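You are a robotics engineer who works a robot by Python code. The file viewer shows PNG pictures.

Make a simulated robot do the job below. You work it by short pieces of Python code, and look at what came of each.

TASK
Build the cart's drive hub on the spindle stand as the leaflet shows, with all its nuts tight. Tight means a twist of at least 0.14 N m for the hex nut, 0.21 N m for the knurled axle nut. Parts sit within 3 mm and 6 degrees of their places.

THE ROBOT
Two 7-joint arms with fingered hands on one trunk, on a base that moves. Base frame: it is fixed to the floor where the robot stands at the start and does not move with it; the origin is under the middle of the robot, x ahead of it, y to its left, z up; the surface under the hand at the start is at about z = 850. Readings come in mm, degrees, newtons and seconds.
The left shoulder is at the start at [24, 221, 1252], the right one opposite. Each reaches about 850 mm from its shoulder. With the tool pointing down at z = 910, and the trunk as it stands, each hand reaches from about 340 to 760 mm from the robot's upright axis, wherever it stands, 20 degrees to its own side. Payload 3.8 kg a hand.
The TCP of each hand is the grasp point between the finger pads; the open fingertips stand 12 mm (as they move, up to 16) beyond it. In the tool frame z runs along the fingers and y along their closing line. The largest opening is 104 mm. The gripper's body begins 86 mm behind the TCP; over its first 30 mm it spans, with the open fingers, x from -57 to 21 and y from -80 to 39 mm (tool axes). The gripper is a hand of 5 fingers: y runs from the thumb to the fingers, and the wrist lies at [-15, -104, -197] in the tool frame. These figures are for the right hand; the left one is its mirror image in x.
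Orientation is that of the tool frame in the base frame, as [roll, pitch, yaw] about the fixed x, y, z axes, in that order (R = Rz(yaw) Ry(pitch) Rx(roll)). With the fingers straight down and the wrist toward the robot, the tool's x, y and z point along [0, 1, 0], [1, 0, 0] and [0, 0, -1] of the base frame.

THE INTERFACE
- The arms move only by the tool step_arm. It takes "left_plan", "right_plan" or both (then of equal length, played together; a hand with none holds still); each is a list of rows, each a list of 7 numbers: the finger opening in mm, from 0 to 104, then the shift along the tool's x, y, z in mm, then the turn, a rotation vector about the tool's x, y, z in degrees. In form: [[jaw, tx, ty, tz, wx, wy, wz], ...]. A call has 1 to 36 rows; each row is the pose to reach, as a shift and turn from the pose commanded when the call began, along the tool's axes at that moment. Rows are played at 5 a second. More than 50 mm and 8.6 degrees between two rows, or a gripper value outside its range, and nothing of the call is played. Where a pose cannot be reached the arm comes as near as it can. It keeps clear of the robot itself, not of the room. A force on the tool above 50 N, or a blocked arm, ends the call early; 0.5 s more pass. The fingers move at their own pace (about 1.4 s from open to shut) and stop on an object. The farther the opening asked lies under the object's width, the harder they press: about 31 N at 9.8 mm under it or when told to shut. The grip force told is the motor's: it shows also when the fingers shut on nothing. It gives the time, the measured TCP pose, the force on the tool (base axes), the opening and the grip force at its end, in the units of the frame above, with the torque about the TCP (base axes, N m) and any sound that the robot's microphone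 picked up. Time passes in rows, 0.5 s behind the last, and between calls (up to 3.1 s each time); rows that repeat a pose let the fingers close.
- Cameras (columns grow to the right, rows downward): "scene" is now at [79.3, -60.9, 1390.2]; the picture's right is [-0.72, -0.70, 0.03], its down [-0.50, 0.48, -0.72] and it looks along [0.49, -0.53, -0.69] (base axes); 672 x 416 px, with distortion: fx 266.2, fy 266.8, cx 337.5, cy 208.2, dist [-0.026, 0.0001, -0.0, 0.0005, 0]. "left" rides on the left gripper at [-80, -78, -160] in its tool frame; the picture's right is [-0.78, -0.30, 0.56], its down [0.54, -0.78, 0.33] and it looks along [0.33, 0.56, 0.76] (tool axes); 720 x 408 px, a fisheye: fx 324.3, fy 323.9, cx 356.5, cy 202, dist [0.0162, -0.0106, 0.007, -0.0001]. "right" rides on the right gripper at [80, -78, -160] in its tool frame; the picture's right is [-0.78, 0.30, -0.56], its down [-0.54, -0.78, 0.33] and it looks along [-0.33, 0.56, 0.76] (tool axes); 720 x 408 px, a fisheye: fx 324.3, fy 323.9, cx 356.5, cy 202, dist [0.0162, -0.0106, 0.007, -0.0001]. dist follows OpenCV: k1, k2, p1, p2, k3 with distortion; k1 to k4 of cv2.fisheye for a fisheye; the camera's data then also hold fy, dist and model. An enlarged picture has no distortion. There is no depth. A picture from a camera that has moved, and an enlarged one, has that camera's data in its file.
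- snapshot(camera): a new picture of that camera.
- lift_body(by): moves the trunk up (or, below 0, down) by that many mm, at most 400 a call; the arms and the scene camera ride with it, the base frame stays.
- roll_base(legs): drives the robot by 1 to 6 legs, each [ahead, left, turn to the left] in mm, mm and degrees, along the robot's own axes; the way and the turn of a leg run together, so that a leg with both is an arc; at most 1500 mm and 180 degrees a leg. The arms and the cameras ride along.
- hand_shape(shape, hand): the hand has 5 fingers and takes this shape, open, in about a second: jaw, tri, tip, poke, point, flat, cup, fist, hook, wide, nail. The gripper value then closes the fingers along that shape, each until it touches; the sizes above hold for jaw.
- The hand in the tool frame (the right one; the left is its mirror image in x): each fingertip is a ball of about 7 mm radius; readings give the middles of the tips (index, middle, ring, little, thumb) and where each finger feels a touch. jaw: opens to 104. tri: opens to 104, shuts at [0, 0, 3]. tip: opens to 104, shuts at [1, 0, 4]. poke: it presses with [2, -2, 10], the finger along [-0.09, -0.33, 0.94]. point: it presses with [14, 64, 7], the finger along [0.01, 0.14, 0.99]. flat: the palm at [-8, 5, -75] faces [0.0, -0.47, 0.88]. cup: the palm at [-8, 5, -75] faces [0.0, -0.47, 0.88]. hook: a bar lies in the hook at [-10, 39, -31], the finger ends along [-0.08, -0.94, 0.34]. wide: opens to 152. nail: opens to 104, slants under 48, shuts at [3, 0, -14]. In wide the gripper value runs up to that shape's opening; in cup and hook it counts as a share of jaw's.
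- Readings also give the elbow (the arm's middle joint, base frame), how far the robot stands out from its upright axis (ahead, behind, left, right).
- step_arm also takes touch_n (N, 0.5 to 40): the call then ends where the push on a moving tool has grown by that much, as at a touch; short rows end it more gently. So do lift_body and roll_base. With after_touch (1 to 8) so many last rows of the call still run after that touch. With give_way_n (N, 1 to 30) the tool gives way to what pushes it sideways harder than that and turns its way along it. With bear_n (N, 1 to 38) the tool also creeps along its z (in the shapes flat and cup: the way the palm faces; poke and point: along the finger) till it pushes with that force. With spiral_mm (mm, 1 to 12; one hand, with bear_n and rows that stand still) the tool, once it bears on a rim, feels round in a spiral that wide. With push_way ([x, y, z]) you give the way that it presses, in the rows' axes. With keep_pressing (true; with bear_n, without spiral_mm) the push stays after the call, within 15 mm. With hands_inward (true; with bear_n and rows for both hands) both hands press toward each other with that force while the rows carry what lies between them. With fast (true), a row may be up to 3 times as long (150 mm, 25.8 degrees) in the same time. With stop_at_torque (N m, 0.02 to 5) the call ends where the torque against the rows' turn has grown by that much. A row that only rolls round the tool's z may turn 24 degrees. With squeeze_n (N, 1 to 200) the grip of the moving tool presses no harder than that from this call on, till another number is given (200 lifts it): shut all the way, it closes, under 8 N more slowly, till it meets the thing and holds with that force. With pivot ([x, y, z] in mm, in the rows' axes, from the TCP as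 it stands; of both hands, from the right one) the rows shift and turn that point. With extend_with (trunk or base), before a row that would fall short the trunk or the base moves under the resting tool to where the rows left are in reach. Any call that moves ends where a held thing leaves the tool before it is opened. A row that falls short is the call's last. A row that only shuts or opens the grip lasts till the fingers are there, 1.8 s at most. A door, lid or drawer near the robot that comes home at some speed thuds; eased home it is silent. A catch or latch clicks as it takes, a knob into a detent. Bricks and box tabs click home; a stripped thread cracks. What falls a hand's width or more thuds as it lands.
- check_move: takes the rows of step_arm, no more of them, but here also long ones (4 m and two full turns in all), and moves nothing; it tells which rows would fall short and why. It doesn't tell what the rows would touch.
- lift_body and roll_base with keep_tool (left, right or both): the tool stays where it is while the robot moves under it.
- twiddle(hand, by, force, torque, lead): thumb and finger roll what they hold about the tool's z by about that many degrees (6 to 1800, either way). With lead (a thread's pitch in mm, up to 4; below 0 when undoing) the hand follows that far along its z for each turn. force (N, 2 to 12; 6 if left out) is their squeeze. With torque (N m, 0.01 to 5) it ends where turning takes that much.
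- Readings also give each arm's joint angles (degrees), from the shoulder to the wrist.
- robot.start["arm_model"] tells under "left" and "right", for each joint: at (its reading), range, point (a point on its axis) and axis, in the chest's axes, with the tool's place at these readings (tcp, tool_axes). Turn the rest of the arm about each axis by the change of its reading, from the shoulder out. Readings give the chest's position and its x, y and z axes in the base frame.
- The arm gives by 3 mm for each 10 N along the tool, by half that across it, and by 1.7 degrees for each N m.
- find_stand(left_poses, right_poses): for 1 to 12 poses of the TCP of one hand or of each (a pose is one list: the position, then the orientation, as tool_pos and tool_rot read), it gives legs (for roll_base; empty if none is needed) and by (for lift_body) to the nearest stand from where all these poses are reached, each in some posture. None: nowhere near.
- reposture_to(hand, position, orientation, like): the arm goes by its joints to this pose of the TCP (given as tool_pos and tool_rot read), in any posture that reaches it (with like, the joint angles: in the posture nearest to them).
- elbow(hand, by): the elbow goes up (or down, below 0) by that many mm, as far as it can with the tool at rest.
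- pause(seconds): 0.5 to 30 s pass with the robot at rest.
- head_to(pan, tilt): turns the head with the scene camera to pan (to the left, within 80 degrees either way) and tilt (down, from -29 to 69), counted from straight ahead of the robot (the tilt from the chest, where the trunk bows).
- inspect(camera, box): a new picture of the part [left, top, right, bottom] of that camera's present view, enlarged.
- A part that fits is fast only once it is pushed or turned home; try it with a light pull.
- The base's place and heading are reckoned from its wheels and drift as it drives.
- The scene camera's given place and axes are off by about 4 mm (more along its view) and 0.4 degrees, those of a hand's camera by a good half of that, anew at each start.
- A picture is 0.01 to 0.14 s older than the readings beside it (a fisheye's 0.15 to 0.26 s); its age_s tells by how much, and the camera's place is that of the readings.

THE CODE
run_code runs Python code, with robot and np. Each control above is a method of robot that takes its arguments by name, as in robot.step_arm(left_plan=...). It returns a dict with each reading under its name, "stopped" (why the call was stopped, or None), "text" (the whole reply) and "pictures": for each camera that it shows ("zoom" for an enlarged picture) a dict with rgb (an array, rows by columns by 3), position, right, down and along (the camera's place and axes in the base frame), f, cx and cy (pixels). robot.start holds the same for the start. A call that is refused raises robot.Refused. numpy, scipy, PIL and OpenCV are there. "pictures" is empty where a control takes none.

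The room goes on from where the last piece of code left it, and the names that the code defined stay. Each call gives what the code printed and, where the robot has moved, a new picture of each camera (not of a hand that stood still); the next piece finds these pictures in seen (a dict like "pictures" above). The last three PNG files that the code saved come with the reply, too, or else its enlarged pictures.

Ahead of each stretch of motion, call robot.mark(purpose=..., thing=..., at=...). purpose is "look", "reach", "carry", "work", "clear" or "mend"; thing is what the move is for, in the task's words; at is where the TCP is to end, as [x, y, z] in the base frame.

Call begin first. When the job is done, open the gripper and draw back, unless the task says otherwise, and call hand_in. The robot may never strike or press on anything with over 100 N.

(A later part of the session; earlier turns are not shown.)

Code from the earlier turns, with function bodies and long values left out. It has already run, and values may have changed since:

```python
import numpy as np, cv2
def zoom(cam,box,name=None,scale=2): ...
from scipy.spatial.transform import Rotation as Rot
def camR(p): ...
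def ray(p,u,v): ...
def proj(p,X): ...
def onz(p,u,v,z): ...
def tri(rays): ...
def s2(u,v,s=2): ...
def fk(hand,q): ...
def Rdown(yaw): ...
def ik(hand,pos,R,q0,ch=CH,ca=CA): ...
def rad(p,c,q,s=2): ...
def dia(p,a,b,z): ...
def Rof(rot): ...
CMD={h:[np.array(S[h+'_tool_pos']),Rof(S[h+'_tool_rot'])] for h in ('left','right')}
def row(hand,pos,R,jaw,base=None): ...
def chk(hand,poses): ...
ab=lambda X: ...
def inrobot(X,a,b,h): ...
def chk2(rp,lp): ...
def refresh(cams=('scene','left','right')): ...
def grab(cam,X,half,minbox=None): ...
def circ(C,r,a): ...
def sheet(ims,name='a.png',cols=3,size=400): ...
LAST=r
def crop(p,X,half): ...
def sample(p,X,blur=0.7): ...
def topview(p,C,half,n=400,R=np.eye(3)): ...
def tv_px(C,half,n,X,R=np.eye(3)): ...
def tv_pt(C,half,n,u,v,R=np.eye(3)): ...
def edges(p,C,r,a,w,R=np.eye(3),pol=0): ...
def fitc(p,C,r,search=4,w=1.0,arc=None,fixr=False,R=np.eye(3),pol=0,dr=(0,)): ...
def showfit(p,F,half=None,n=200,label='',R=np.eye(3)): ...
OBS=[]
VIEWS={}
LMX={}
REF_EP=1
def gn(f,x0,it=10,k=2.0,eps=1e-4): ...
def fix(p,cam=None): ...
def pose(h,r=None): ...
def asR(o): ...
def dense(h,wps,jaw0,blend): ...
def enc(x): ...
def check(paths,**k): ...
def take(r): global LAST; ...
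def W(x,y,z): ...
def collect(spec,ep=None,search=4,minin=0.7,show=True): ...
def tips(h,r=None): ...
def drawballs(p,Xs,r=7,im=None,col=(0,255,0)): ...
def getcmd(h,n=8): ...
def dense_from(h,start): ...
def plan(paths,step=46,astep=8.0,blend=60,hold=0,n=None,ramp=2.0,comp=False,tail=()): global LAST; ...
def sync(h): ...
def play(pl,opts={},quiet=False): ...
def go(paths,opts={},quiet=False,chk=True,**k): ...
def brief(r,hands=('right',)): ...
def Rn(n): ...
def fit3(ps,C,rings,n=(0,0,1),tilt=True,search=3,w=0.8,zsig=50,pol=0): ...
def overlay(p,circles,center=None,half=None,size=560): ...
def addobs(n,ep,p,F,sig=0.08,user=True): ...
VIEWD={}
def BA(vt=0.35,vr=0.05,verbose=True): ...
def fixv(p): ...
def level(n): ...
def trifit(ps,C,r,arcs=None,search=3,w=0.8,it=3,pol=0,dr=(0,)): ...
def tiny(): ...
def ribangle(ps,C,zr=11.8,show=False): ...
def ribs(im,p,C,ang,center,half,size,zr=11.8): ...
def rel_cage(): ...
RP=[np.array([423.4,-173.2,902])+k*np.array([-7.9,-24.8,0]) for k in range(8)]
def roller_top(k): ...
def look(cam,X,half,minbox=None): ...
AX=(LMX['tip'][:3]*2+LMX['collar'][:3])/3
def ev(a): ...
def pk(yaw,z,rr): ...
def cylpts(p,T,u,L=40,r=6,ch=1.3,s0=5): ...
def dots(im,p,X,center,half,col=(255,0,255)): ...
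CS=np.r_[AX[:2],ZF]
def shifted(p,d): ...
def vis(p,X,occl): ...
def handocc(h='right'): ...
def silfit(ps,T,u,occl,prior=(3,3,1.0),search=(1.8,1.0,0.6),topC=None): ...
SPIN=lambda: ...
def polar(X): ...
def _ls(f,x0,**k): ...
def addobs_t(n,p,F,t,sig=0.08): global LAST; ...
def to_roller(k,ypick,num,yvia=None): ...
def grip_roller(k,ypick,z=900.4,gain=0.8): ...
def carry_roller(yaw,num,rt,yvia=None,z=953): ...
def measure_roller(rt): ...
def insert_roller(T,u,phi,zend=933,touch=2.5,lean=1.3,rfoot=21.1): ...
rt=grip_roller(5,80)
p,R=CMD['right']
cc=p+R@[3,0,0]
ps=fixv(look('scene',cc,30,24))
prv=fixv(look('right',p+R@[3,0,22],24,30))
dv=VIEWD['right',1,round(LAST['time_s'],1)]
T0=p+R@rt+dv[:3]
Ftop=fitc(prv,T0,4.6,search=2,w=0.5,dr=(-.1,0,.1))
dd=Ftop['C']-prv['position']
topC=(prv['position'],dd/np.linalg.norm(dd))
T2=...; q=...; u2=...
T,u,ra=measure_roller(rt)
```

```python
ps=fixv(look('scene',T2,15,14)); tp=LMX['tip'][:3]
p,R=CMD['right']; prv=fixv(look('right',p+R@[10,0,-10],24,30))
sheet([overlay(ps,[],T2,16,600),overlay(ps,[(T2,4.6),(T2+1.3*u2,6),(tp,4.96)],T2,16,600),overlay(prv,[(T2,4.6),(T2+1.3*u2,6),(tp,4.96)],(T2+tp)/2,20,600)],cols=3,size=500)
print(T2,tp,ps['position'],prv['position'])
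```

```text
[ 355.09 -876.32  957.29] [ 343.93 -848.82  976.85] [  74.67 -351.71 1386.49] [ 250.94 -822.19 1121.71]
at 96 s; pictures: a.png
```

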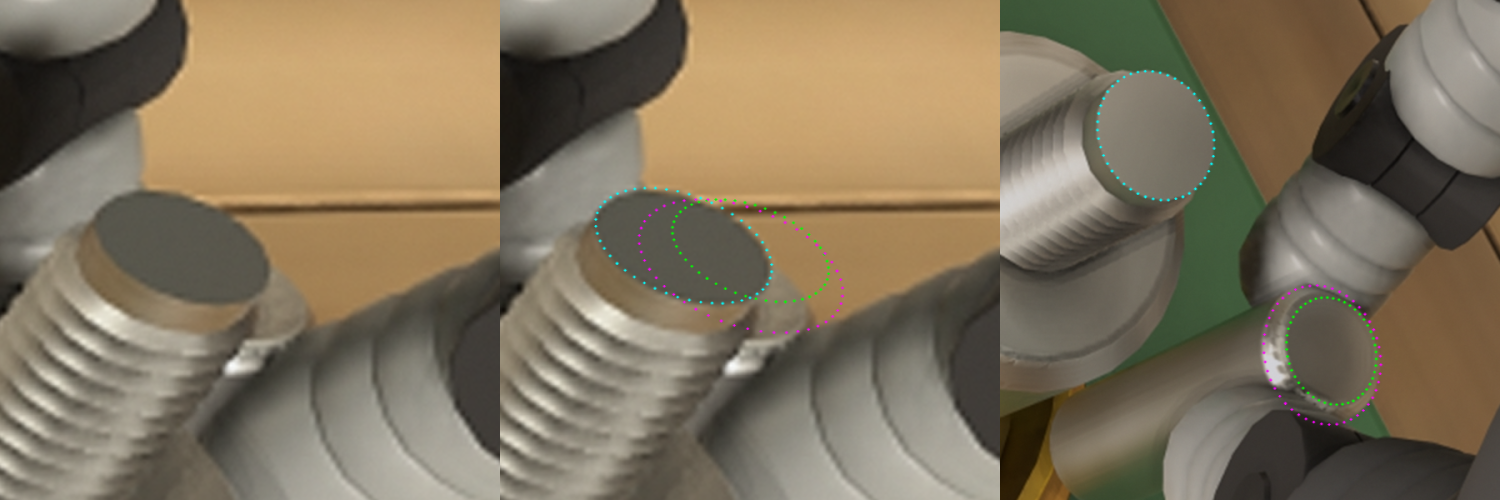

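```python
OBS[:]=[o for o in OBS if o['vid']!=('right',1,96.2)]; del VIEWS['right',1,96.2]; VIEWD.pop(('right',1,96.2))
s,ix=BA(verbose=False)
r=robot.pause(seconds=0.5); take(r); brief(r); print(r['chest position'])
T,u,ra=measure_roller(rt)
ps=look('scene',T,15,14); sheet([overlay(ps,[(T,4.6),(T+1.3*u,6),(LMX['tip'][:3],4.96)],T,16,400)],'b.png',cols=1,size=400)
```

```text
cost 39.1 obs 111 rms mm 0.066 worst [('collar', ('scene', 1), 0.24, 0.21), ('collar', ('left', 1), 0.18, -0.22), ('collar', ('scene', 0), 0.17, 0.04)]
t=96.7 stopped=None
 right pos [353.4, -876.1, 952.0] rot [-180.0, -0.1, 108.0] F [0.0, -0.1, 0.2] M [0.01, -0.01, 0.01] gap 7.9 grip 9.7 q [97, 78, -113, 84, 119, -41, -43]
 left_mean force: [0.35, 0.39, 0.18] | right_mean force: [-0.1, 0.22, -0.68] | right_touch: [[1.3, 7.7, 3.8], -, -, -, [1.3, -5.7, 2.5]]
[-36.8, -320.8, 1259.1]
tip [-0.52 -0.14  0.  ] 0.9333333333333333 in tool [ 0.03 -0.54]
top moved [0.24 0.34 0.  ] 0.75
top [ 27.97 293.49 954.6 ] foot [ 27.64 288.56 914.68] [(18, 18)] lean [ 0.21 -2.4 ] ribs (np.float64(40.5), np.float64(2.63063825040949))
at 97 s; pictures: scene, a.png, b.png
```

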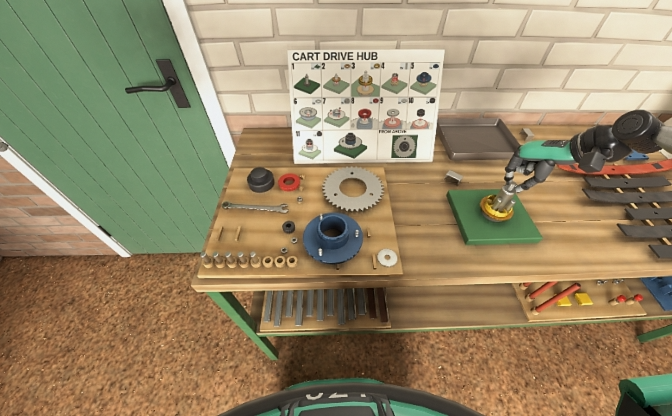

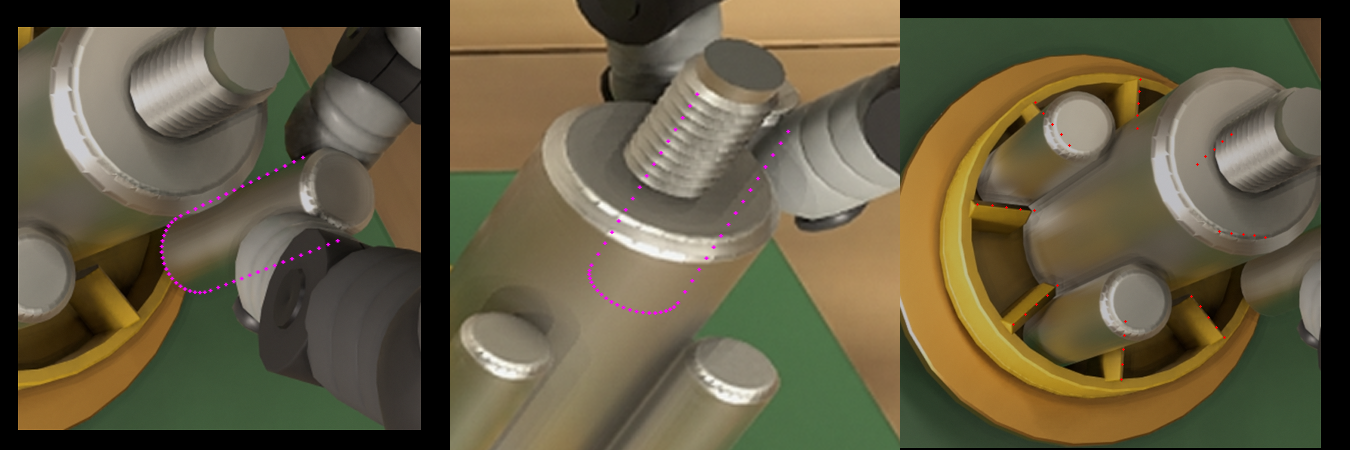

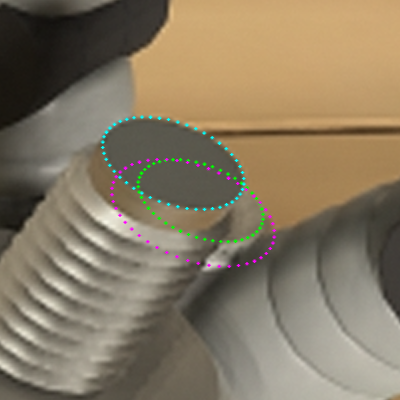

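```python
import inspect as _insp
STALE={v for v in VIEWS if v[0]=='right' and v[1]==1 and v[2] not in (96.7,59.2) and not(isinstance(v[2],tuple) and v[2][2]>1300)}
r=insert_roller(T,u,288)
```

```text
turn [-3.44  1.56  0.11] shift [ 5.5  -2.57 -0.  ]
t=99.9 stopped=stopped in row 11 (right hand): the force on the tool changed by as much as was asked; the commanded pose now lies on the row's line, as far along as the tool got
 right pos [347.8, -870.2, 934.6] rot [176.4, -1.6, 108.0] F [-0.4, 0.1, 2.9] M [-0.01, 0.0, -0.02] gap 7.7 grip 10.6 q [92, 79, -112, 84, 126, -37, -50]
 right_touch: [[0.9, 7.1, 3.9], -, -, -, [0.7, -4.9, 2.6]]
  meas-cmd [-0.05  0.36  0.86] cmd [ 347.85 -870.56  933.74] rows 11
  meas-target [-0.03  0.51  1.6 ]
at 100 s; pictures: scene, right, a.png
```

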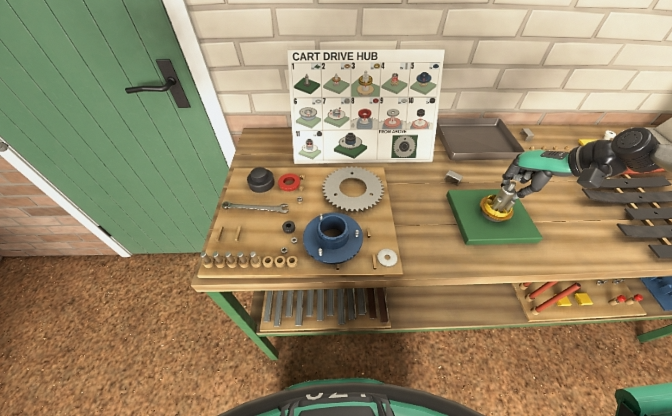

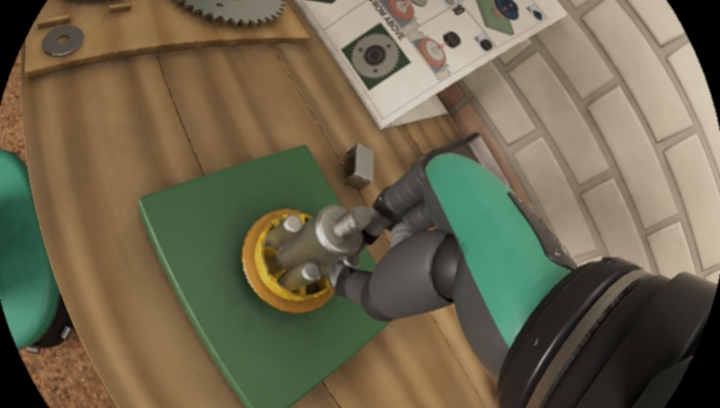

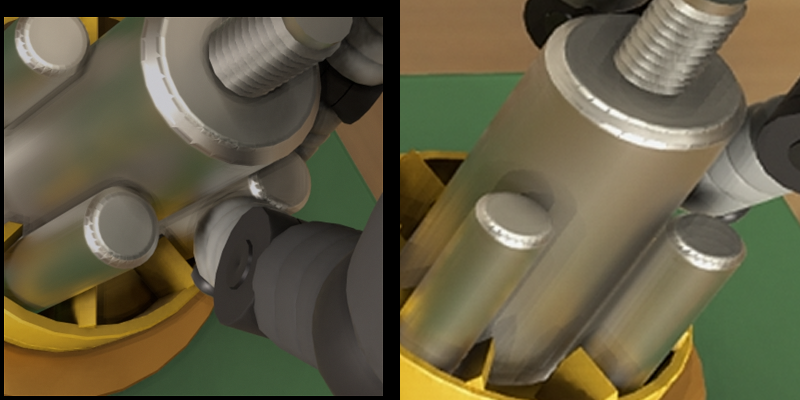

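```python
_go=go
def go(paths,**k):
    if k.get('hold')==1: k['hold']=3
    return _go(paths,**k)
Cr,im=to_roller(4,100,4)
ims=collect({'right':['knurl','red']})
for k in range(4): roller_top(k)
rt=grip_roller(4,100)
T,u,ra=carry_roller(198,4,rt)
```

```text
t=105.9 stopped=None
 right pos [393.1, -273.8, 914.7] rot [-179.9, -0.2, 100.1] F [-0.4, -1.1, 0.6] M [-0.02, -0.01, -0.03] gap 22.0 grip 0.1 q [87, 4, -109, 100, 42, -66, 88]
 left_mean force: [-0.09, -0.29, 0.11] | right_mean force: [0.37, 0.3, 0.15]
  meas-cmd [ 1.21 -0.91 -1.3 ] cmd [ 391.89 -272.89  916.  ] rows 22
  meas-target [ 1.21 -0.91 -1.3 ]
roller 4 seen [-0.78  1.61] r 4.79 inl 0.81
right knurl d [-3.51  2.13] dr 0.14 inl 0.44 REJECT
right red d [-1.35  1.52] dr -0.32 inl 0.53 REJECT
roller 0 seen [-1.44  1.41] r 4.63 inl 0.61
roller 1 seen [1.06 1.4 ] r 4.76 inl 0.85
roller 2 seen [1.2  0.22] r 4.84 inl 0.64
roller 3 seen [-1.13  1.36] r 4.72 inl 0.64
roller 4 seen [-0.62  1.82] r 4.81 inl 0.76
t=108.7 stopped=None
 right pos [393.0, -272.7, 900.7] rot [-179.9, -0.2, 100.1] F [1.4, -0.1, 0.2] M [0.04, 0.01, 0.02] gap 7.1 grip 9.9 q [85, 3, -110, 98, 40, -65, 88]
 left_mean force: [0.02, 0.29, 0.04] | right_mean force: [0.72, 0.55, 0.25] | right_touch: [[-0.6, 5.0, 4.5], -, -, -, [0.3, -6.9, 1.6]]
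  meas-cmd [ 1.59 -1.19  0.3 ] cmd [ 391.41 -271.51  900.4 ] rows 7
  meas-target [ 1.59 -1.19  0.3 ]
roller 4 seen [-0.77 -0.16] r 4.98 inl 0.62
top in tool [-0.97 -0.55 -1.6 ] tips [1.8, 9.0, 4.0] [-0.5, -11.3, 3.0]
t=113.4 stopped=None
 right pos [369.4, -842.3, 952.3] rot [-179.9, 0.0, -162.2] F [0.4, 0.2, -1.3] M [-0.02, 0.01, 0.01] gap 6.8 grip 4.0 q [81, 34, -89, 18, 116, -108, -137]
 left_mean force: [0.11, 0.05, 0.17] | right_mean force: [-0.22, 0.07, -0.69] | right_touch: [[-0.2, 5.5, 3.8], -, -, -, [-0.2, -6.4, 2.6]]
  meas-cmd [ 0.09 -1.18 -0.7 ] cmd [ 369.31 -841.12  953.  ] rows 23
  meas-target [ 0.09 -1.18 -0.7 ]
tip [ 0.03 -0.23  0.  ] 0.5583333333333333 in tool [ 0.04 -0.23]
top moved [-0.08 -0.51 -0.  ] 0.9333333333333333
top [ 28.07  16.34 954.6 ] foot [ 28.16  14.95 914.61] [(22, 23)] lean [-0.06 -0.69] ribs (np.float64(37.5), np.float64(2.2457439627770674))
at 113 s; pictures: scene, right, a.png
```

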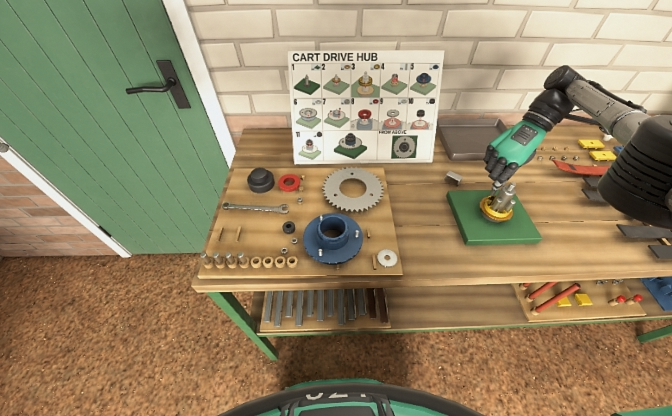

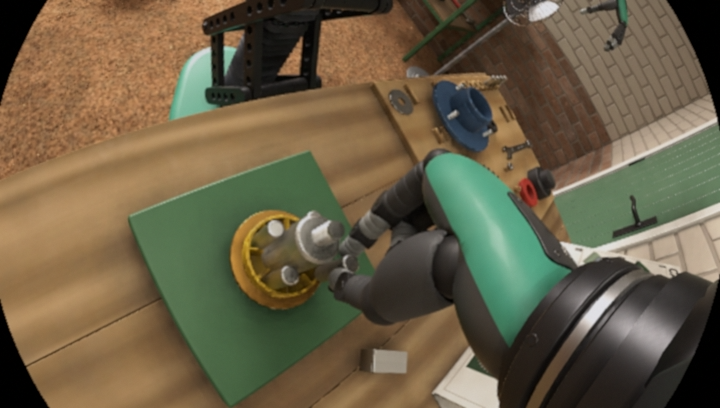

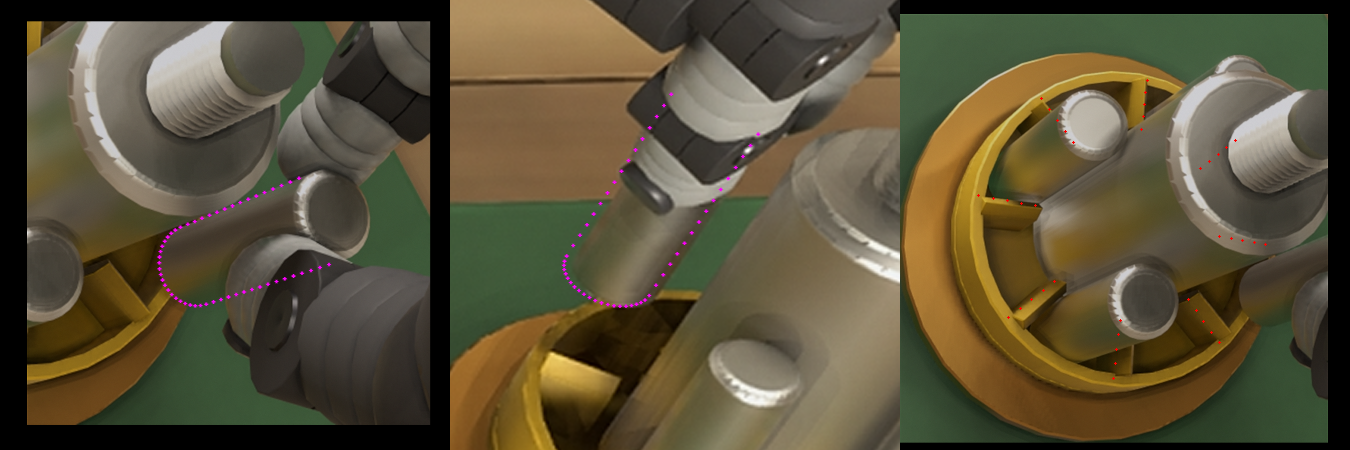

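```python
def spindle_fit(show=True):
    tp=LMX['tip'][:3]; pt=look('right',tp-[0,0,12],22,36); v=pt['position']-tp; az=np.degrees(np.arctan2(v[1],v[0]))
    rings=[(14.95,-21.8,(az-100,az+100)),(4.96,0,(az+90,az+270)),(12.95,-19.9,(az-80,az+80))]
    out=[]
    for r_,dz,arc in rings:
        F=fitc(pt,tp+[0,0,dz],r_,search=2.5,arc=arc,fixr=True,w=0.6); out.append((F['C']-tp-[0,0,dz],F['inl'])); print(r_,out[-1][0][:2],round(F['inl'],2),end=' | ')
    print()
    return pt,out
pt,out=spindle_fit(); tp=LMX['tip'][:3]
sheet([overlay(pt,[(tp,4.96),(tp-[0,0,21.8],14.95),(tp-[0,0,19.9],12.95)],tp-[0,0,12],22,600)],cols=1,size=600)
p,R=CMD['right']; cc=p+R@[3,0,22]; ps=look('scene',cc,24,24)
T3,u3,q=silfit([ps],T,u,SPIN()+handocc(),prior=(3,3,0.3),search=(2.5,1.5,1.0,0.6)); print('scene',polar(T3),polar(T3+40*u3),q)
```

```text
14.95 [0.4  1.05] 0.83 | 4.96 [0.42 1.15] 0.98 | 12.95 [0.69 1.81] 0.77 | 
scene [ 26.85  18.73 954.58] [ 27.49  12.84 914.68] [(36, 37)]
at 113 s; pictures: a.png
```

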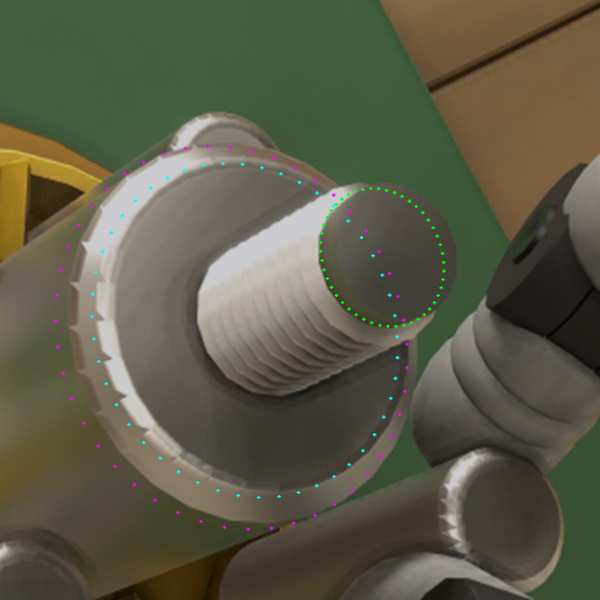

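```python
def measure_roller(rt):
    refresh(('scene','right')); p,R=CMD['right']; tp=LMX['tip'][:3]; cc=p+R@[3,0,22]
    pt,out=spindle_fit(); w=np.array([out[0][1]**4,out[1][1]**4]); off=(out[0][0]*w[0]+out[1][0]*w[1])/w.sum()
    if out[1][1]>0.8: addobs('tip',REF_EP,pt,dict(C=tp+out[1][0],r=4.96))
    dcam=-off; prs=shifted(look('right',cc,24,30),dcam); T0=p+R@rt+dcam
    Ftop=fitc(prs,T0,4.6,search=1.5,w=0.5,dr=(-.1,0,.1)); dd=Ftop['C']-prs['position']; topC=(prs['position'],dd/np.linalg.norm(dd)); print('top moved',R.T@(Ftop['C']-T0),Ftop['inl'])
    oc=SPIN()+[(k,c+dcam,r_) for k,c,r_ in handocc()]+[('cyl',AX+21.5*ev(f_),6.3,880,937.5) for f_ in PLACED]
    T,u,q=silfit([prs],T0,R[:,2],oc,topC=topC,prior=(3,3,0.3),search=(3,1.5,1.0,0.6))
    pcg=shifted(look('right',CS+[0,0,10],36),dcam); ra=ribangle([pcg],CS,13)
    print('top',polar(T),'foot',polar(T+40*u),q,'lean',(R.T@u*40)[:2],'ribs',ra)
    ps=look('scene',cc,30,24)
    sheet([dots(overlay(x,[],cc,32,450),x,cylpts(x,T,u)[0],cc,32) for x in (prs,ps)]+[ribs(overlay(pcg,[],CS+[0,0,10],42,450),pcg,CS,ra[0],CS+[0,0,10],42,450,13)],'b.png',cols=3,size=450)
    return T,u,ra[0]
PLACED=[198,108,288]
T,u,ra=measure_roller(rt)
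assert 25.5<polar(T+40*u)[0]<28.5 and abs(ra-40.5)<3
r=insert_roller(T,u,18)
```

```text
14.95 [0.4  1.06] 0.84 | 4.96 [0.42 1.15] 0.98 | 12.95 [0.7 1.8] 0.75 | 
top moved [-0.08 -0.51 -0.  ] 0.9333333333333333
top [ 27.36  13.83 954.6 ] foot [ 27.48  12.43 914.61] [(23, 24)] lean [-0.05 -0.68] ribs (np.float64(41.0), np.float64(2.46265625371182))
turn [-0.97  1.94  0.03] shift [4.95 2.02 0.  ]
Traceback (most recent call last):
  File "code71", line 18, in <module>
    r=insert_roller(T,u,18)
  File "code62", line 6, in insert_roller
    r=go({'right':[(tg,Rt,0),(np.r_[tg[:2],zend],Rt,0)]},step=3.5,blend=1,ramp=2,astep=1.5,opts=dict(touch_n=touch))
  File "code69", line 5, in go
    return _go(paths,**k)
  File "code30", line 41, in go
    if 'every row is in reach' not in c['text']: raise RuntimeError(c['text'])
                                                 ^^^^^^^^^^^^^^^^^^^^^^^^^^^^^
RuntimeError: right hand would fall short: row 5, 6, 7, 8, 9, 10 (row 5: the arm is stretched; short by 5.0 mm and 0.0 degrees; the last pose is in reach with the trunk moved by -150.0 mm; with extend_with the robot looks for a place from which the rows are in reach)
right fingertips at the last pose, as now bent (base frame): [[360.0, -832.0, 929.0], [375.0, -841.0, 990.0], [392.0, -838.0, 996.0], [403.0, -836.0, 1001.0], [368.0, -853.0, 930.0]]
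at 113 s; pictures: scene, b.png
```

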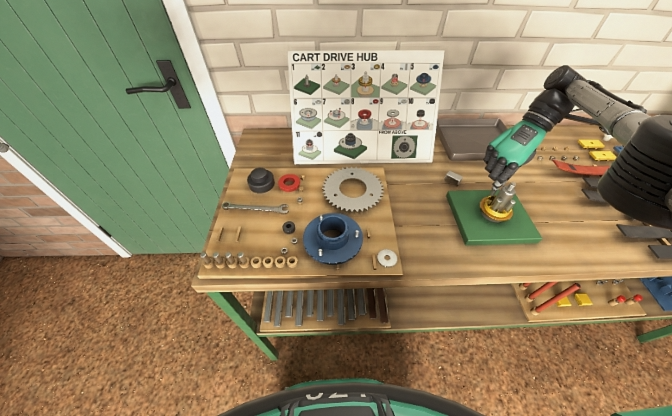

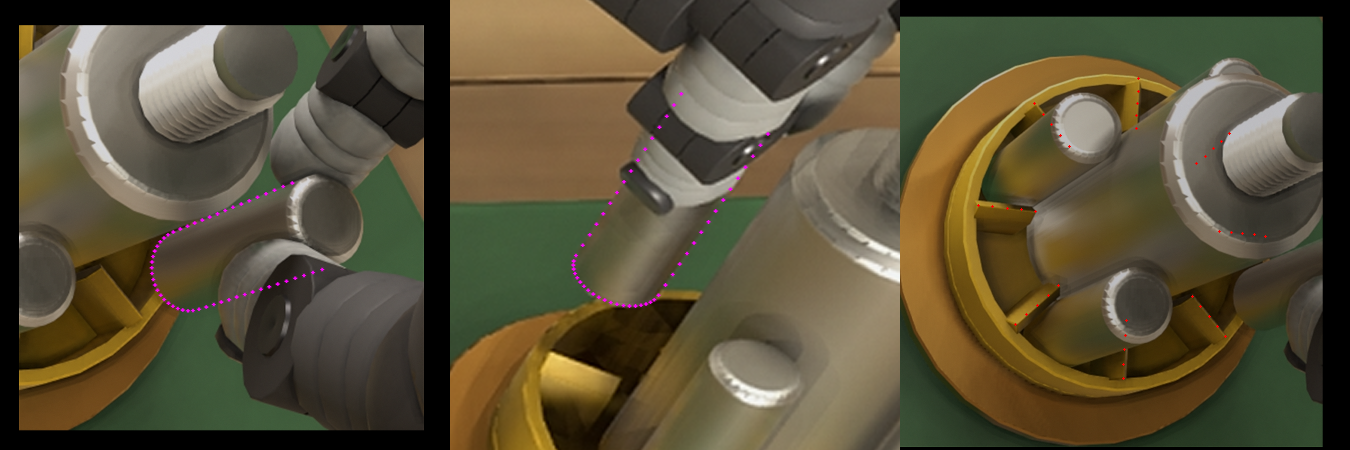

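```python
p,R=CMD['right']
def ins_target(T,u,phi,dyaw=0,lean=1.3,rfoot=21.1):
    p,R=CMD['right']; ud=np.r_[-ev(phi)[:2]*lean,-40]; ud/=np.linalg.norm(ud)
    Rr=Rot.from_rotvec(ud*-np.radians(dyaw)).as_matrix()@Rot.from_rotvec(np.cross(u,ud)).as_matrix(); foot=p+Rr@(T+40*u-p); d=AX+rfoot*ev(phi)-foot; d[2]=0
    return p+d,Rr@R
for dy in (0,-3,-6,-9):
    tg,Rt=ins_target(T,u,18,dy); print(dy,end=' '); check({'right':[(tg,Rt,0),(np.r_[tg[:2],933],Rt,0)]},step=3.5,blend=1,astep=2)
for ye in (233,243):
    path=[(pk(198,1030,30),198),(pk(220,1030,30),220),(pk(ye,1030,30),ye),(pk(ye,943,21),ye)]
    print(ye,robot.check_move(right_plan=[row('right',a,Rdown(y),0) for a,y in path])['text'].split('\n')[0])
tiny()
```

```text
0 10 rows: right hand would fall short: row 5, 6, 7, 8, 9, 10 (row 5: the arm is stretched; short by 5.0 mm and 0.0 degrees; the last pose is in reach with the trunk moved by -150.0 mm; with extend_with the robot looks for a place from which the rows are in reach)
-3 10 rows: right hand would fall short: row 10 (row 10: the arm is stretched; short by 3.0 mm and 0.0 degrees; the last pose is in reach with the trunk moved by -150.0 mm; with extend_with the robot looks for a place from which the rows are in reach)
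-6 11 rows: every row is in reach
-9 13 rows: every row is in reach
233 every row is in reach
243 every row is in reach
at 113 s; pictures: scene, a.png
```

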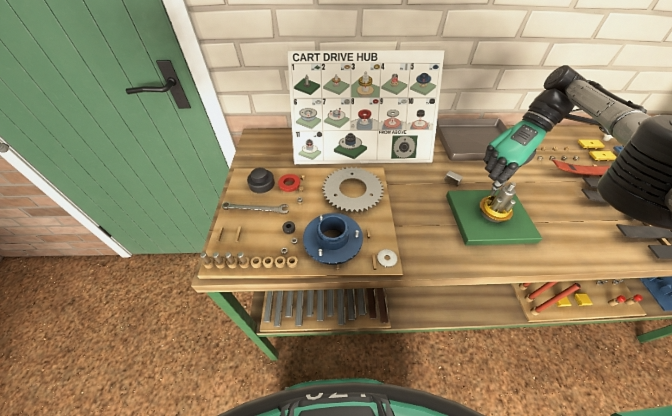

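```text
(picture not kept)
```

```python
def insert_roller(T,u,phi,zend=933,touch=2.5,dyaw=0,**k):
    tg,Rt=ins_target(T,u,phi,dyaw,**k); print('shift',CMD['right'][1].T@(tg-CMD['right'][0]))
    r=go({'right':[(tg,Rt,0),(np.r_[tg[:2],zend],Rt,0)]},step=3.5,blend=1,ramp=2,astep=2,opts=dict(touch_n=touch))
    refresh(('scene','right')); p,R=CMD['right']; cc=p+R@[3,0,18]
    pr=look('right',cc,30,30); ps=look('scene',cc,30,24)
    sheet([overlay(x,[],cc,34,400) for x in (pr,ps)],cols=2,size=400)
    return r
r=insert_roller(T,u,18,dyaw=-7,touch=3)
```

```text
shift [4.7  2.04 0.  ]
t=116.6 stopped=stopped in row 12 (right hand): the force on the tool changed by as much as was asked; the commanded pose now lies on the row's line, as far along as the tool got
 right pos [364.8, -841.1, 935.8] rot [179.0, -1.9, -169.2] F [0.3, 0.9, 0.8] M [-0.03, -0.02, -0.06] gap 7.0 grip 6.7 q [79, 33, -91, 14, 121, -106, -133]
 right_touch: [[1.2, 3.7, 4.7], -, -, -, [0.6, -6.3, 2.7]]
  meas-cmd [ 0.28 -0.4   0.91] cmd [ 364.52 -840.7   934.89] rows 12
  meas-target [ 0.58 -0.47  2.8 ]
at 117 s; pictures: scene, right, a.png
```

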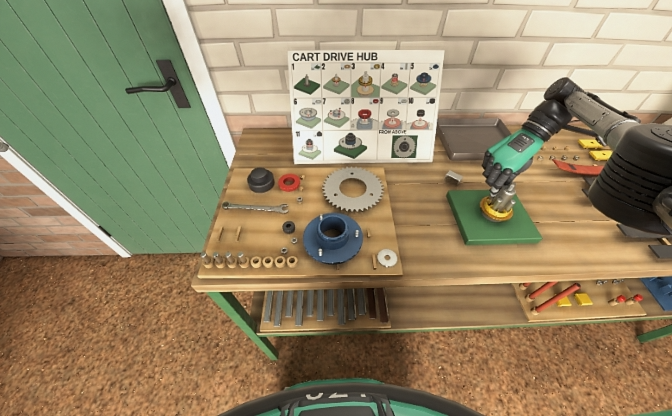

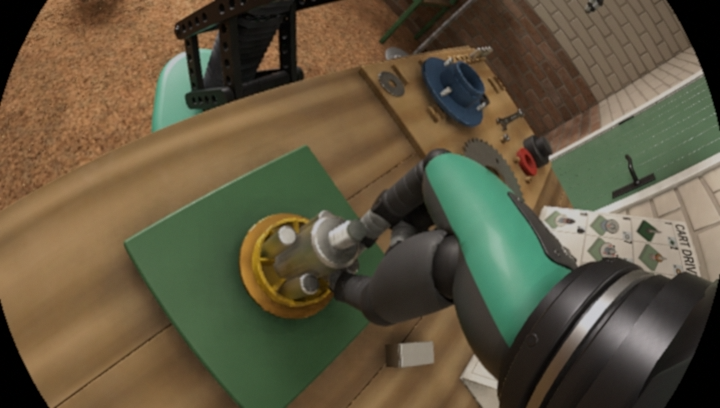

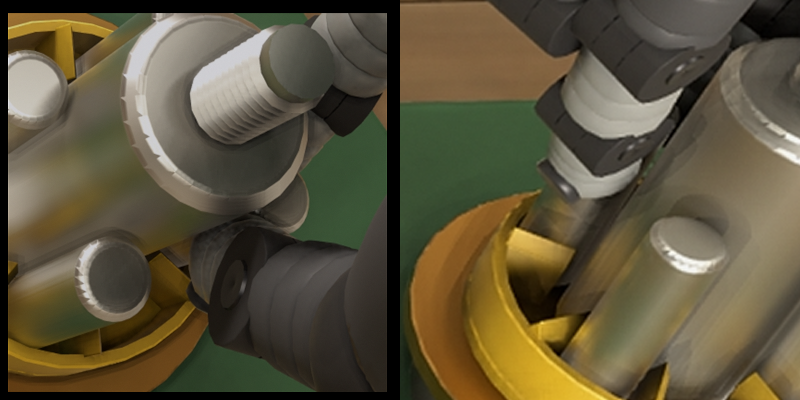

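```python
PLACED.append(18)
def grip_roller(k,ypick,z=901.7,gain=0.5,xo=1.2):
    Cr,im=roller_top(k); p,R=CMD['right']; d=(Cr-RP[k]); d=np.clip(d,-1.5,1.5)*gain; tg=np.r_[(RP[k]+d-xo*ev(ypick))[:2],z]
    r=go({'right':[(tg+[0,0,6],ypick,22),(tg,ypick,20)]},step=6,blend=4,ramp=1.5,tail=(0,0),opts=dict(squeeze_n=10))
    refresh(('right',)); Cr,im=roller_top(k); p,R=CMD['right']; rt=R.T@(Cr-p); print('top in tool',rt,'tips',r['right_fingertips'][0],r['right_fingertips'][4])
    t=r.get('right_touch'); assert t and t[0] and t[4] and 6<r['right_finger_gap']<13, 'no grip'
    return rt
s,ix=BA()
Cr,im=to_roller(3,85,5,yvia=130)
rt=grip_roller(3,85)
T,u,ra=carry_roller(-27,5,rt,z=955)
```

```text
cost 39.9 obs 113 rms mm 0.066 worst [('collar', ('scene', 1), 0.24, 0.21), ('collar', ('left', 1), 0.18, -0.22), ('collar', ('scene', 0), 0.17, 0.04)]
scene [-3.8  -0.24 -0.64 -0.01  0.14  0.08] +- [0.62 0.67 0.58 0.07 0.05 0.05]
left [-0.02 -0.61 -4.58 -0.43 -0.08  0.01] +- [0.69 0.69 0.71 0.07 0.07 0.06]
right [ 0.45 -1.85 -6.54 -0.01 -0.1   0.05] +- [0.36 0.4  0.49 0.07 0.07 0.05]
('right', 1) [-0.19  0.06  0.21  0.01  0.03  0.17]
('right', 1) [ 0.27 -0.86  0.45 -0.03 -0.    0.01]
('right', 1) [ 1.45  0.1   0.14 -0.01 -0.09 -0.17]
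('right', 1) [-0.1   0.64  0.18  0.02  0.01 -0.01]
('right', 1) [ 0.41  0.21  0.22  0.   -0.01  0.01]
('right', 1) [-0.21 -0.53 -0.39 -0.02  0.01  0.  ]
t=122.7 stopped=None
 right pos [402.0, -248.7, 915.8] rot [-179.8, 0.1, 85.1] F [0.8, -0.2, -1.1] M [-0.01, 0.0, 0.03] gap 23.6 grip 0.1 q [72, -3, -97, 91, 32, -84, 89]
 left_mean force: [-0.2, 0.03, 0.14] | right_mean force: [0.34, 0.23, -0.02]
  meas-cmd [ 2.34 -0.6  -0.2 ] cmd [ 399.66 -248.1   916.  ] rows 22
  meas-target [ 2.34 -0.6  -0.2 ]
roller 3 seen [-1.46  1.23] r 4.75 inl 0.76
roller 3 seen [-1.4   1.29] r 4.75 inl 0.79
t=125.3 stopped=None
 right pos [400.3, -248.2, 903.0] rot [-179.9, 0.1, 85.1] F [1.5, 0.3, 0.0] M [-0.01, -0.02, 0.01] gap 8.5 grip 9.9 q [65, -3, -93, 90, 26, -85, 86]
 left_mean force: [0.11, 0.02, -0.12] | right_mean force: [0.32, -0.21, 0.07] | right_touch: [[0.5, 4.0, 4.3], -, -, -, [0.3, -7.2, 2.5]]
  meas-cmd [ 1.4  -0.05  1.3 ] cmd [ 398.9  -248.15  901.7 ] rows 6
  meas-target [ 1.4  -0.05  1.3 ]
roller 3 seen [-1.29  2.04] r 4.71 inl 0.70
top in tool [ 2.54 -0.71 -0.3 ] tips [1.4, 9.0, 4.5] [0.2, -12.4, 1.4]
t=130.2 stopped=None
 right pos [320.4, -837.5, 955.4] rot [-179.9, 0.0, -26.9] F [1.2, -0.3, -0.9] M [-0.04, -0.05, 0.02] gap 7.6 grip 10.0 q [89, 60, -104, 95, 62, -102, 138]
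 left_mean force: [0.01, 0.14, 0.1] | right_mean force: [-0.11, 0.47, -0.64] | right_touch: [[0.9, 6.0, 3.8], -, -, -, [-0.7, -6.9, 2.3]]
  meas-cmd [ 0.82 -0.3   0.4 ] cmd [ 319.58 -837.2   955.  ] rows 24
  meas-target [ 0.82 -0.3   0.4 ]
14.95 [-0.8  -0.64] 0.81 | 4.96 [-1.09 -0.77] 0.99 | 12.95 [-0.78 -0.34] 0.84 | 
top moved [-1.17 -0.71 -0.  ] 0.8416666666666667
top [ 25.22 147.22 955.29] foot [ 27.07 151.38 915.38] [(5, 5)] lean [-1.96  1.78] ribs (np.float64(42.5), np.float64(2.1406723534830956))
at 130 s; pictures: scene, right, b.png
```

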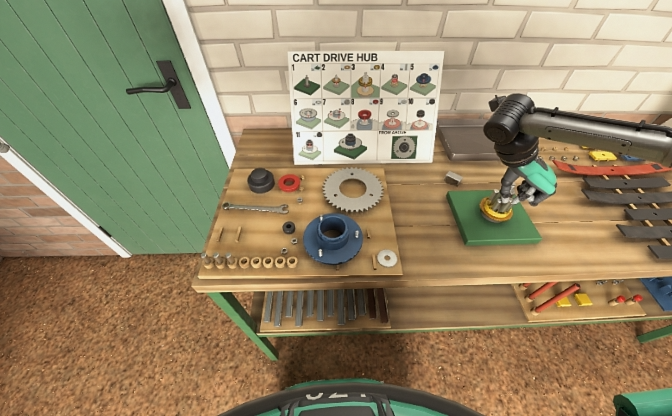

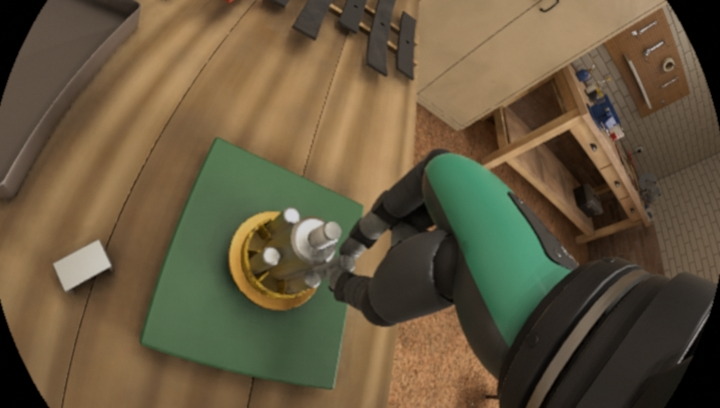

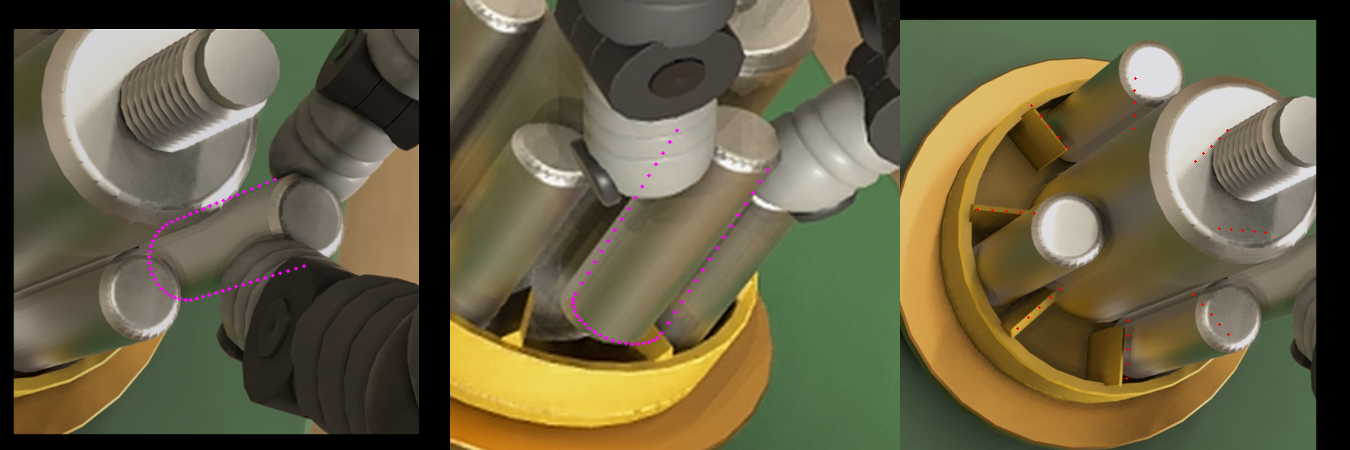

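```python
def both_fit(rt,zprior=1.0):
    p,R=CMD['right']; tp=LMX['tip'][:3]; cc=p+R@[3,0,22]
    pt,out=spindle_fit(); w=np.array([out[0][1]**4,out[1][1]**4]); dcam=-(out[0][0]*w[0]+out[1][0]*w[1])/w.sum()
    prs=shifted(look('right',cc,24,30),dcam); T0=p+R@rt+dcam; ps=look('scene',cc,30,24)
    Ftop=fitc(prs,T0,4.6,search=2,w=0.5,dr=(-.1,0,.1)); dd=Ftop['C']-prs['position']; topC=(prs['position'],dd/np.linalg.norm(dd))
    oc=SPIN()+[(k,c+dcam,r_) for k,c,r_ in handocc()]+[('cyl',AX+21.5*ev(f_),6.3,880,937.5) for f_ in PLACED]
    T,u,q=silfit([prs,ps],Ftop['C'],R[:,2],oc,topC=topC,prior=(3,3,zprior),search=(2.5,1.5,1.0,0.6))
    print('top',polar(T),'foot',polar(T+40*u),q,'lean',(R.T@u*40)[:2],'scene ribs',ribangle([look('scene',CS+[0,0,10],36)],CS,13))
    sheet([dots(overlay(x,[(T,4.6)],cc,30,550),x,cylpts(x,T,u)[0],cc,30) for x in (prs,ps)],'b.png',cols=2,size=550)
    return T,u
T,u=both_fit(rt)
```

```text
14.95 [-0.81 -0.64] 0.8 | 4.96 [-1.1  -0.78] 0.99 | 12.95 [-0.81 -0.31] 0.8 | 
top [ 25.8  148.67 954.04] foot [ 25.87 148.98 914.04] [(4, 4), (38, 42)] lean [-0.08  0.14] scene ribs (np.float64(42.0), np.float64(1.7021234904912477))
at 130 s; pictures: b.png
```

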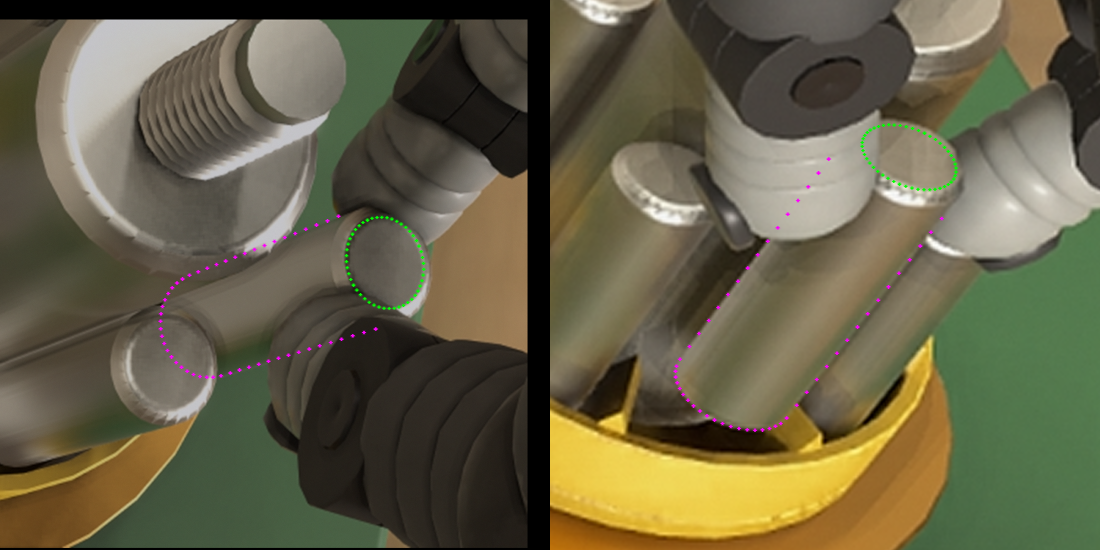

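```python
r=insert_roller(T,u,154.5,zend=943,touch=3,lean=1.0,rfoot=21.1)
r=robot.pause(seconds=0.5); take(r); brief(r)
rt2=np.array([1.4,-1.4,1.0]); T,u=both_fit(rt2,zprior=2)
```

```text
shift [3.61 2.53 0.  ]
t=132.0 stopped=stopped in row 6 (right hand): the force on the tool changed by as much as was asked; the commanded pose now lies on the row's line, as far along as the tool got
 right pos [321.7, -841.5, 949.3] rot [-179.8, -1.5, -27.0] F [0.4, 0.3, 1.3] M [-0.05, -0.01, -0.01] gap 7.5 grip 10.0 q [89, 60, -103, 94, 61, -100, 139]
 right_touch: [[0.9, 4.7, 5.0], -, -, -, [0.1, -7.9, 1.7]]
  meas-cmd [ 0.27 -0.51  0.51] cmd [ 321.43 -840.99  948.79] rows 7
  meas-target [ 0.06 -0.4   6.3 ]
t=132.5 stopped=None
 right pos [321.6, -841.5, 949.3] rot [-179.8, -1.5, -27.0] F [-1.0, 0.7, 1.6] M [-0.03, 0.03, -0.01] gap 7.5 grip 10.2 q [89, 60, -103, 94, 61, -100, 139]
 left_mean force: [-0.19, 0.12, -0.1] | right_mean force: [0.01, 0.08, 1.46] | right_touch: [[1.1, 5.1, 5.0], -, -, -, [0.5, -7.0, 1.9]]
14.95 [-1.01  0.33] 0.88 | 4.96 [-1.12  0.28] 0.96 | 12.95 [-0.83  0.45] 0.71 | 
top [ 21.57 155.25 949.04] foot [ 20.76 155.67 909.05] [(0, 0), (40, 40)] lean [-0.26  0.28] scene ribs (np.float64(42.0), np.float64(1.7153552027391568))
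at 132 s; pictures: scene, right, a.png, b.png
```

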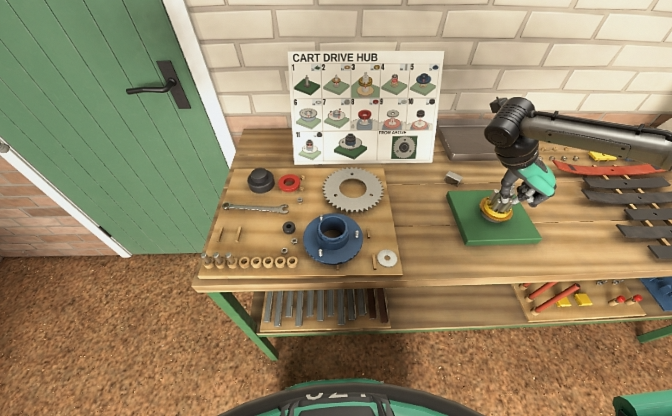

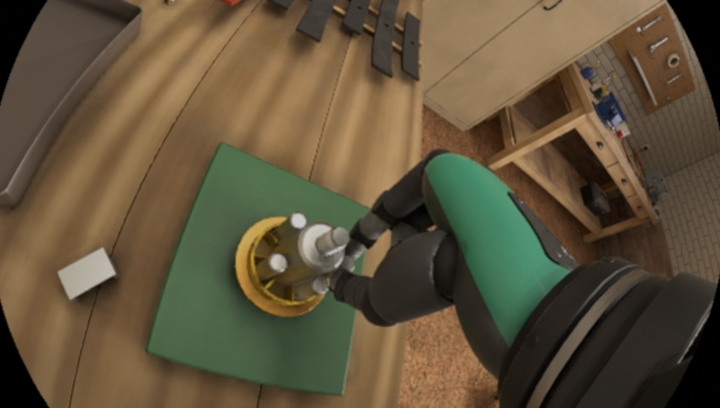

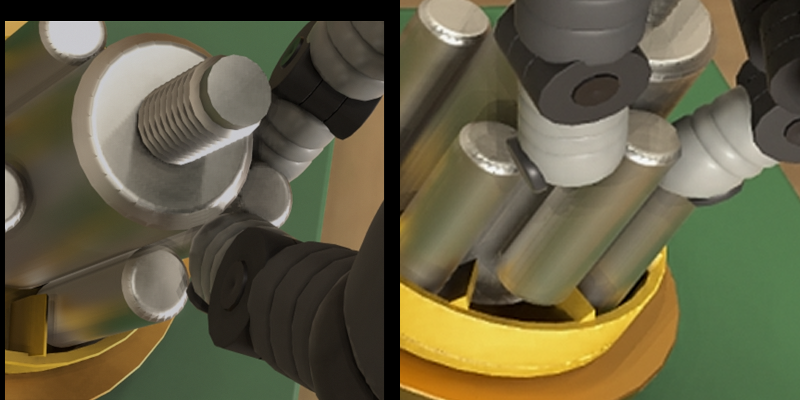

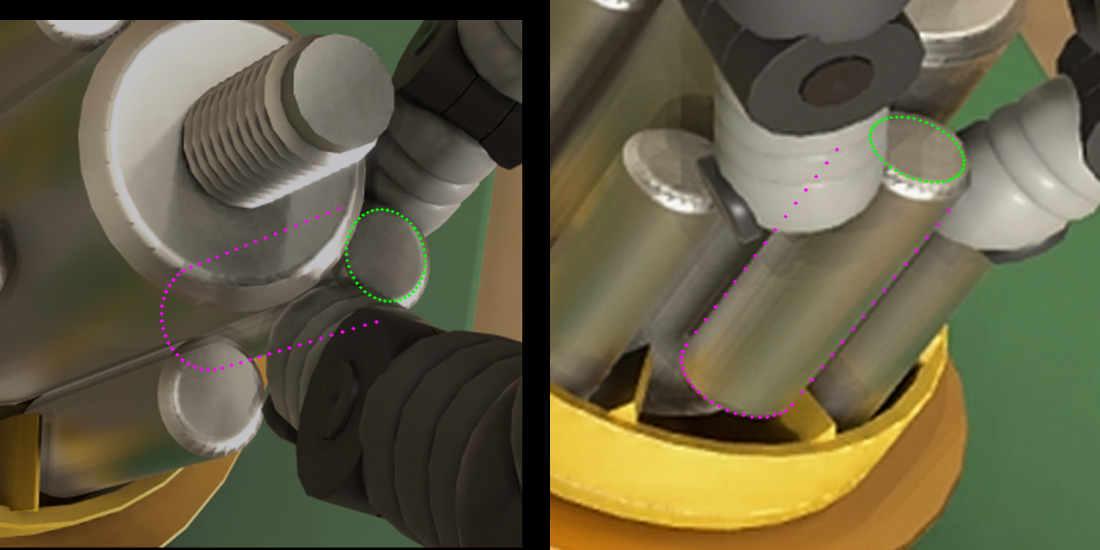

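```python
def let_in():
    r=play({'right_plan':[[15,0,0,0,0,0,0],[15,0,0,0,0,0,0]]})
    refresh(('scene','right')); cc=CS+[0,0,28]
    sheet([overlay(look(c,cc,40,30),[],cc,42,450) for c in ('right','scene')],cols=2,size=450)
let_in()
```

```text
t=133.7 stopped=None
 right pos [321.5, -841.4, 949.3] rot [-179.8, -1.5, -27.0] F [0.1, -0.4, 1.6] M [-0.02, -0.03, 0.01] gap 14.7 grip 0.1 q [89, 60, -103, 94, 61, -100, 139]
 left_mean force: [-0.04, 0.14, 0.41] | right_mean force: [0.02, 0.0, 1.36] | right_touch: [[3.4, 13.5, 11.5], -, -, -, -]
  meas-cmd [ 0.07 -0.41  0.51] cmd [ 321.43 -840.99  948.79] rows 2
at 134 s; pictures: scene, right, a.png
```

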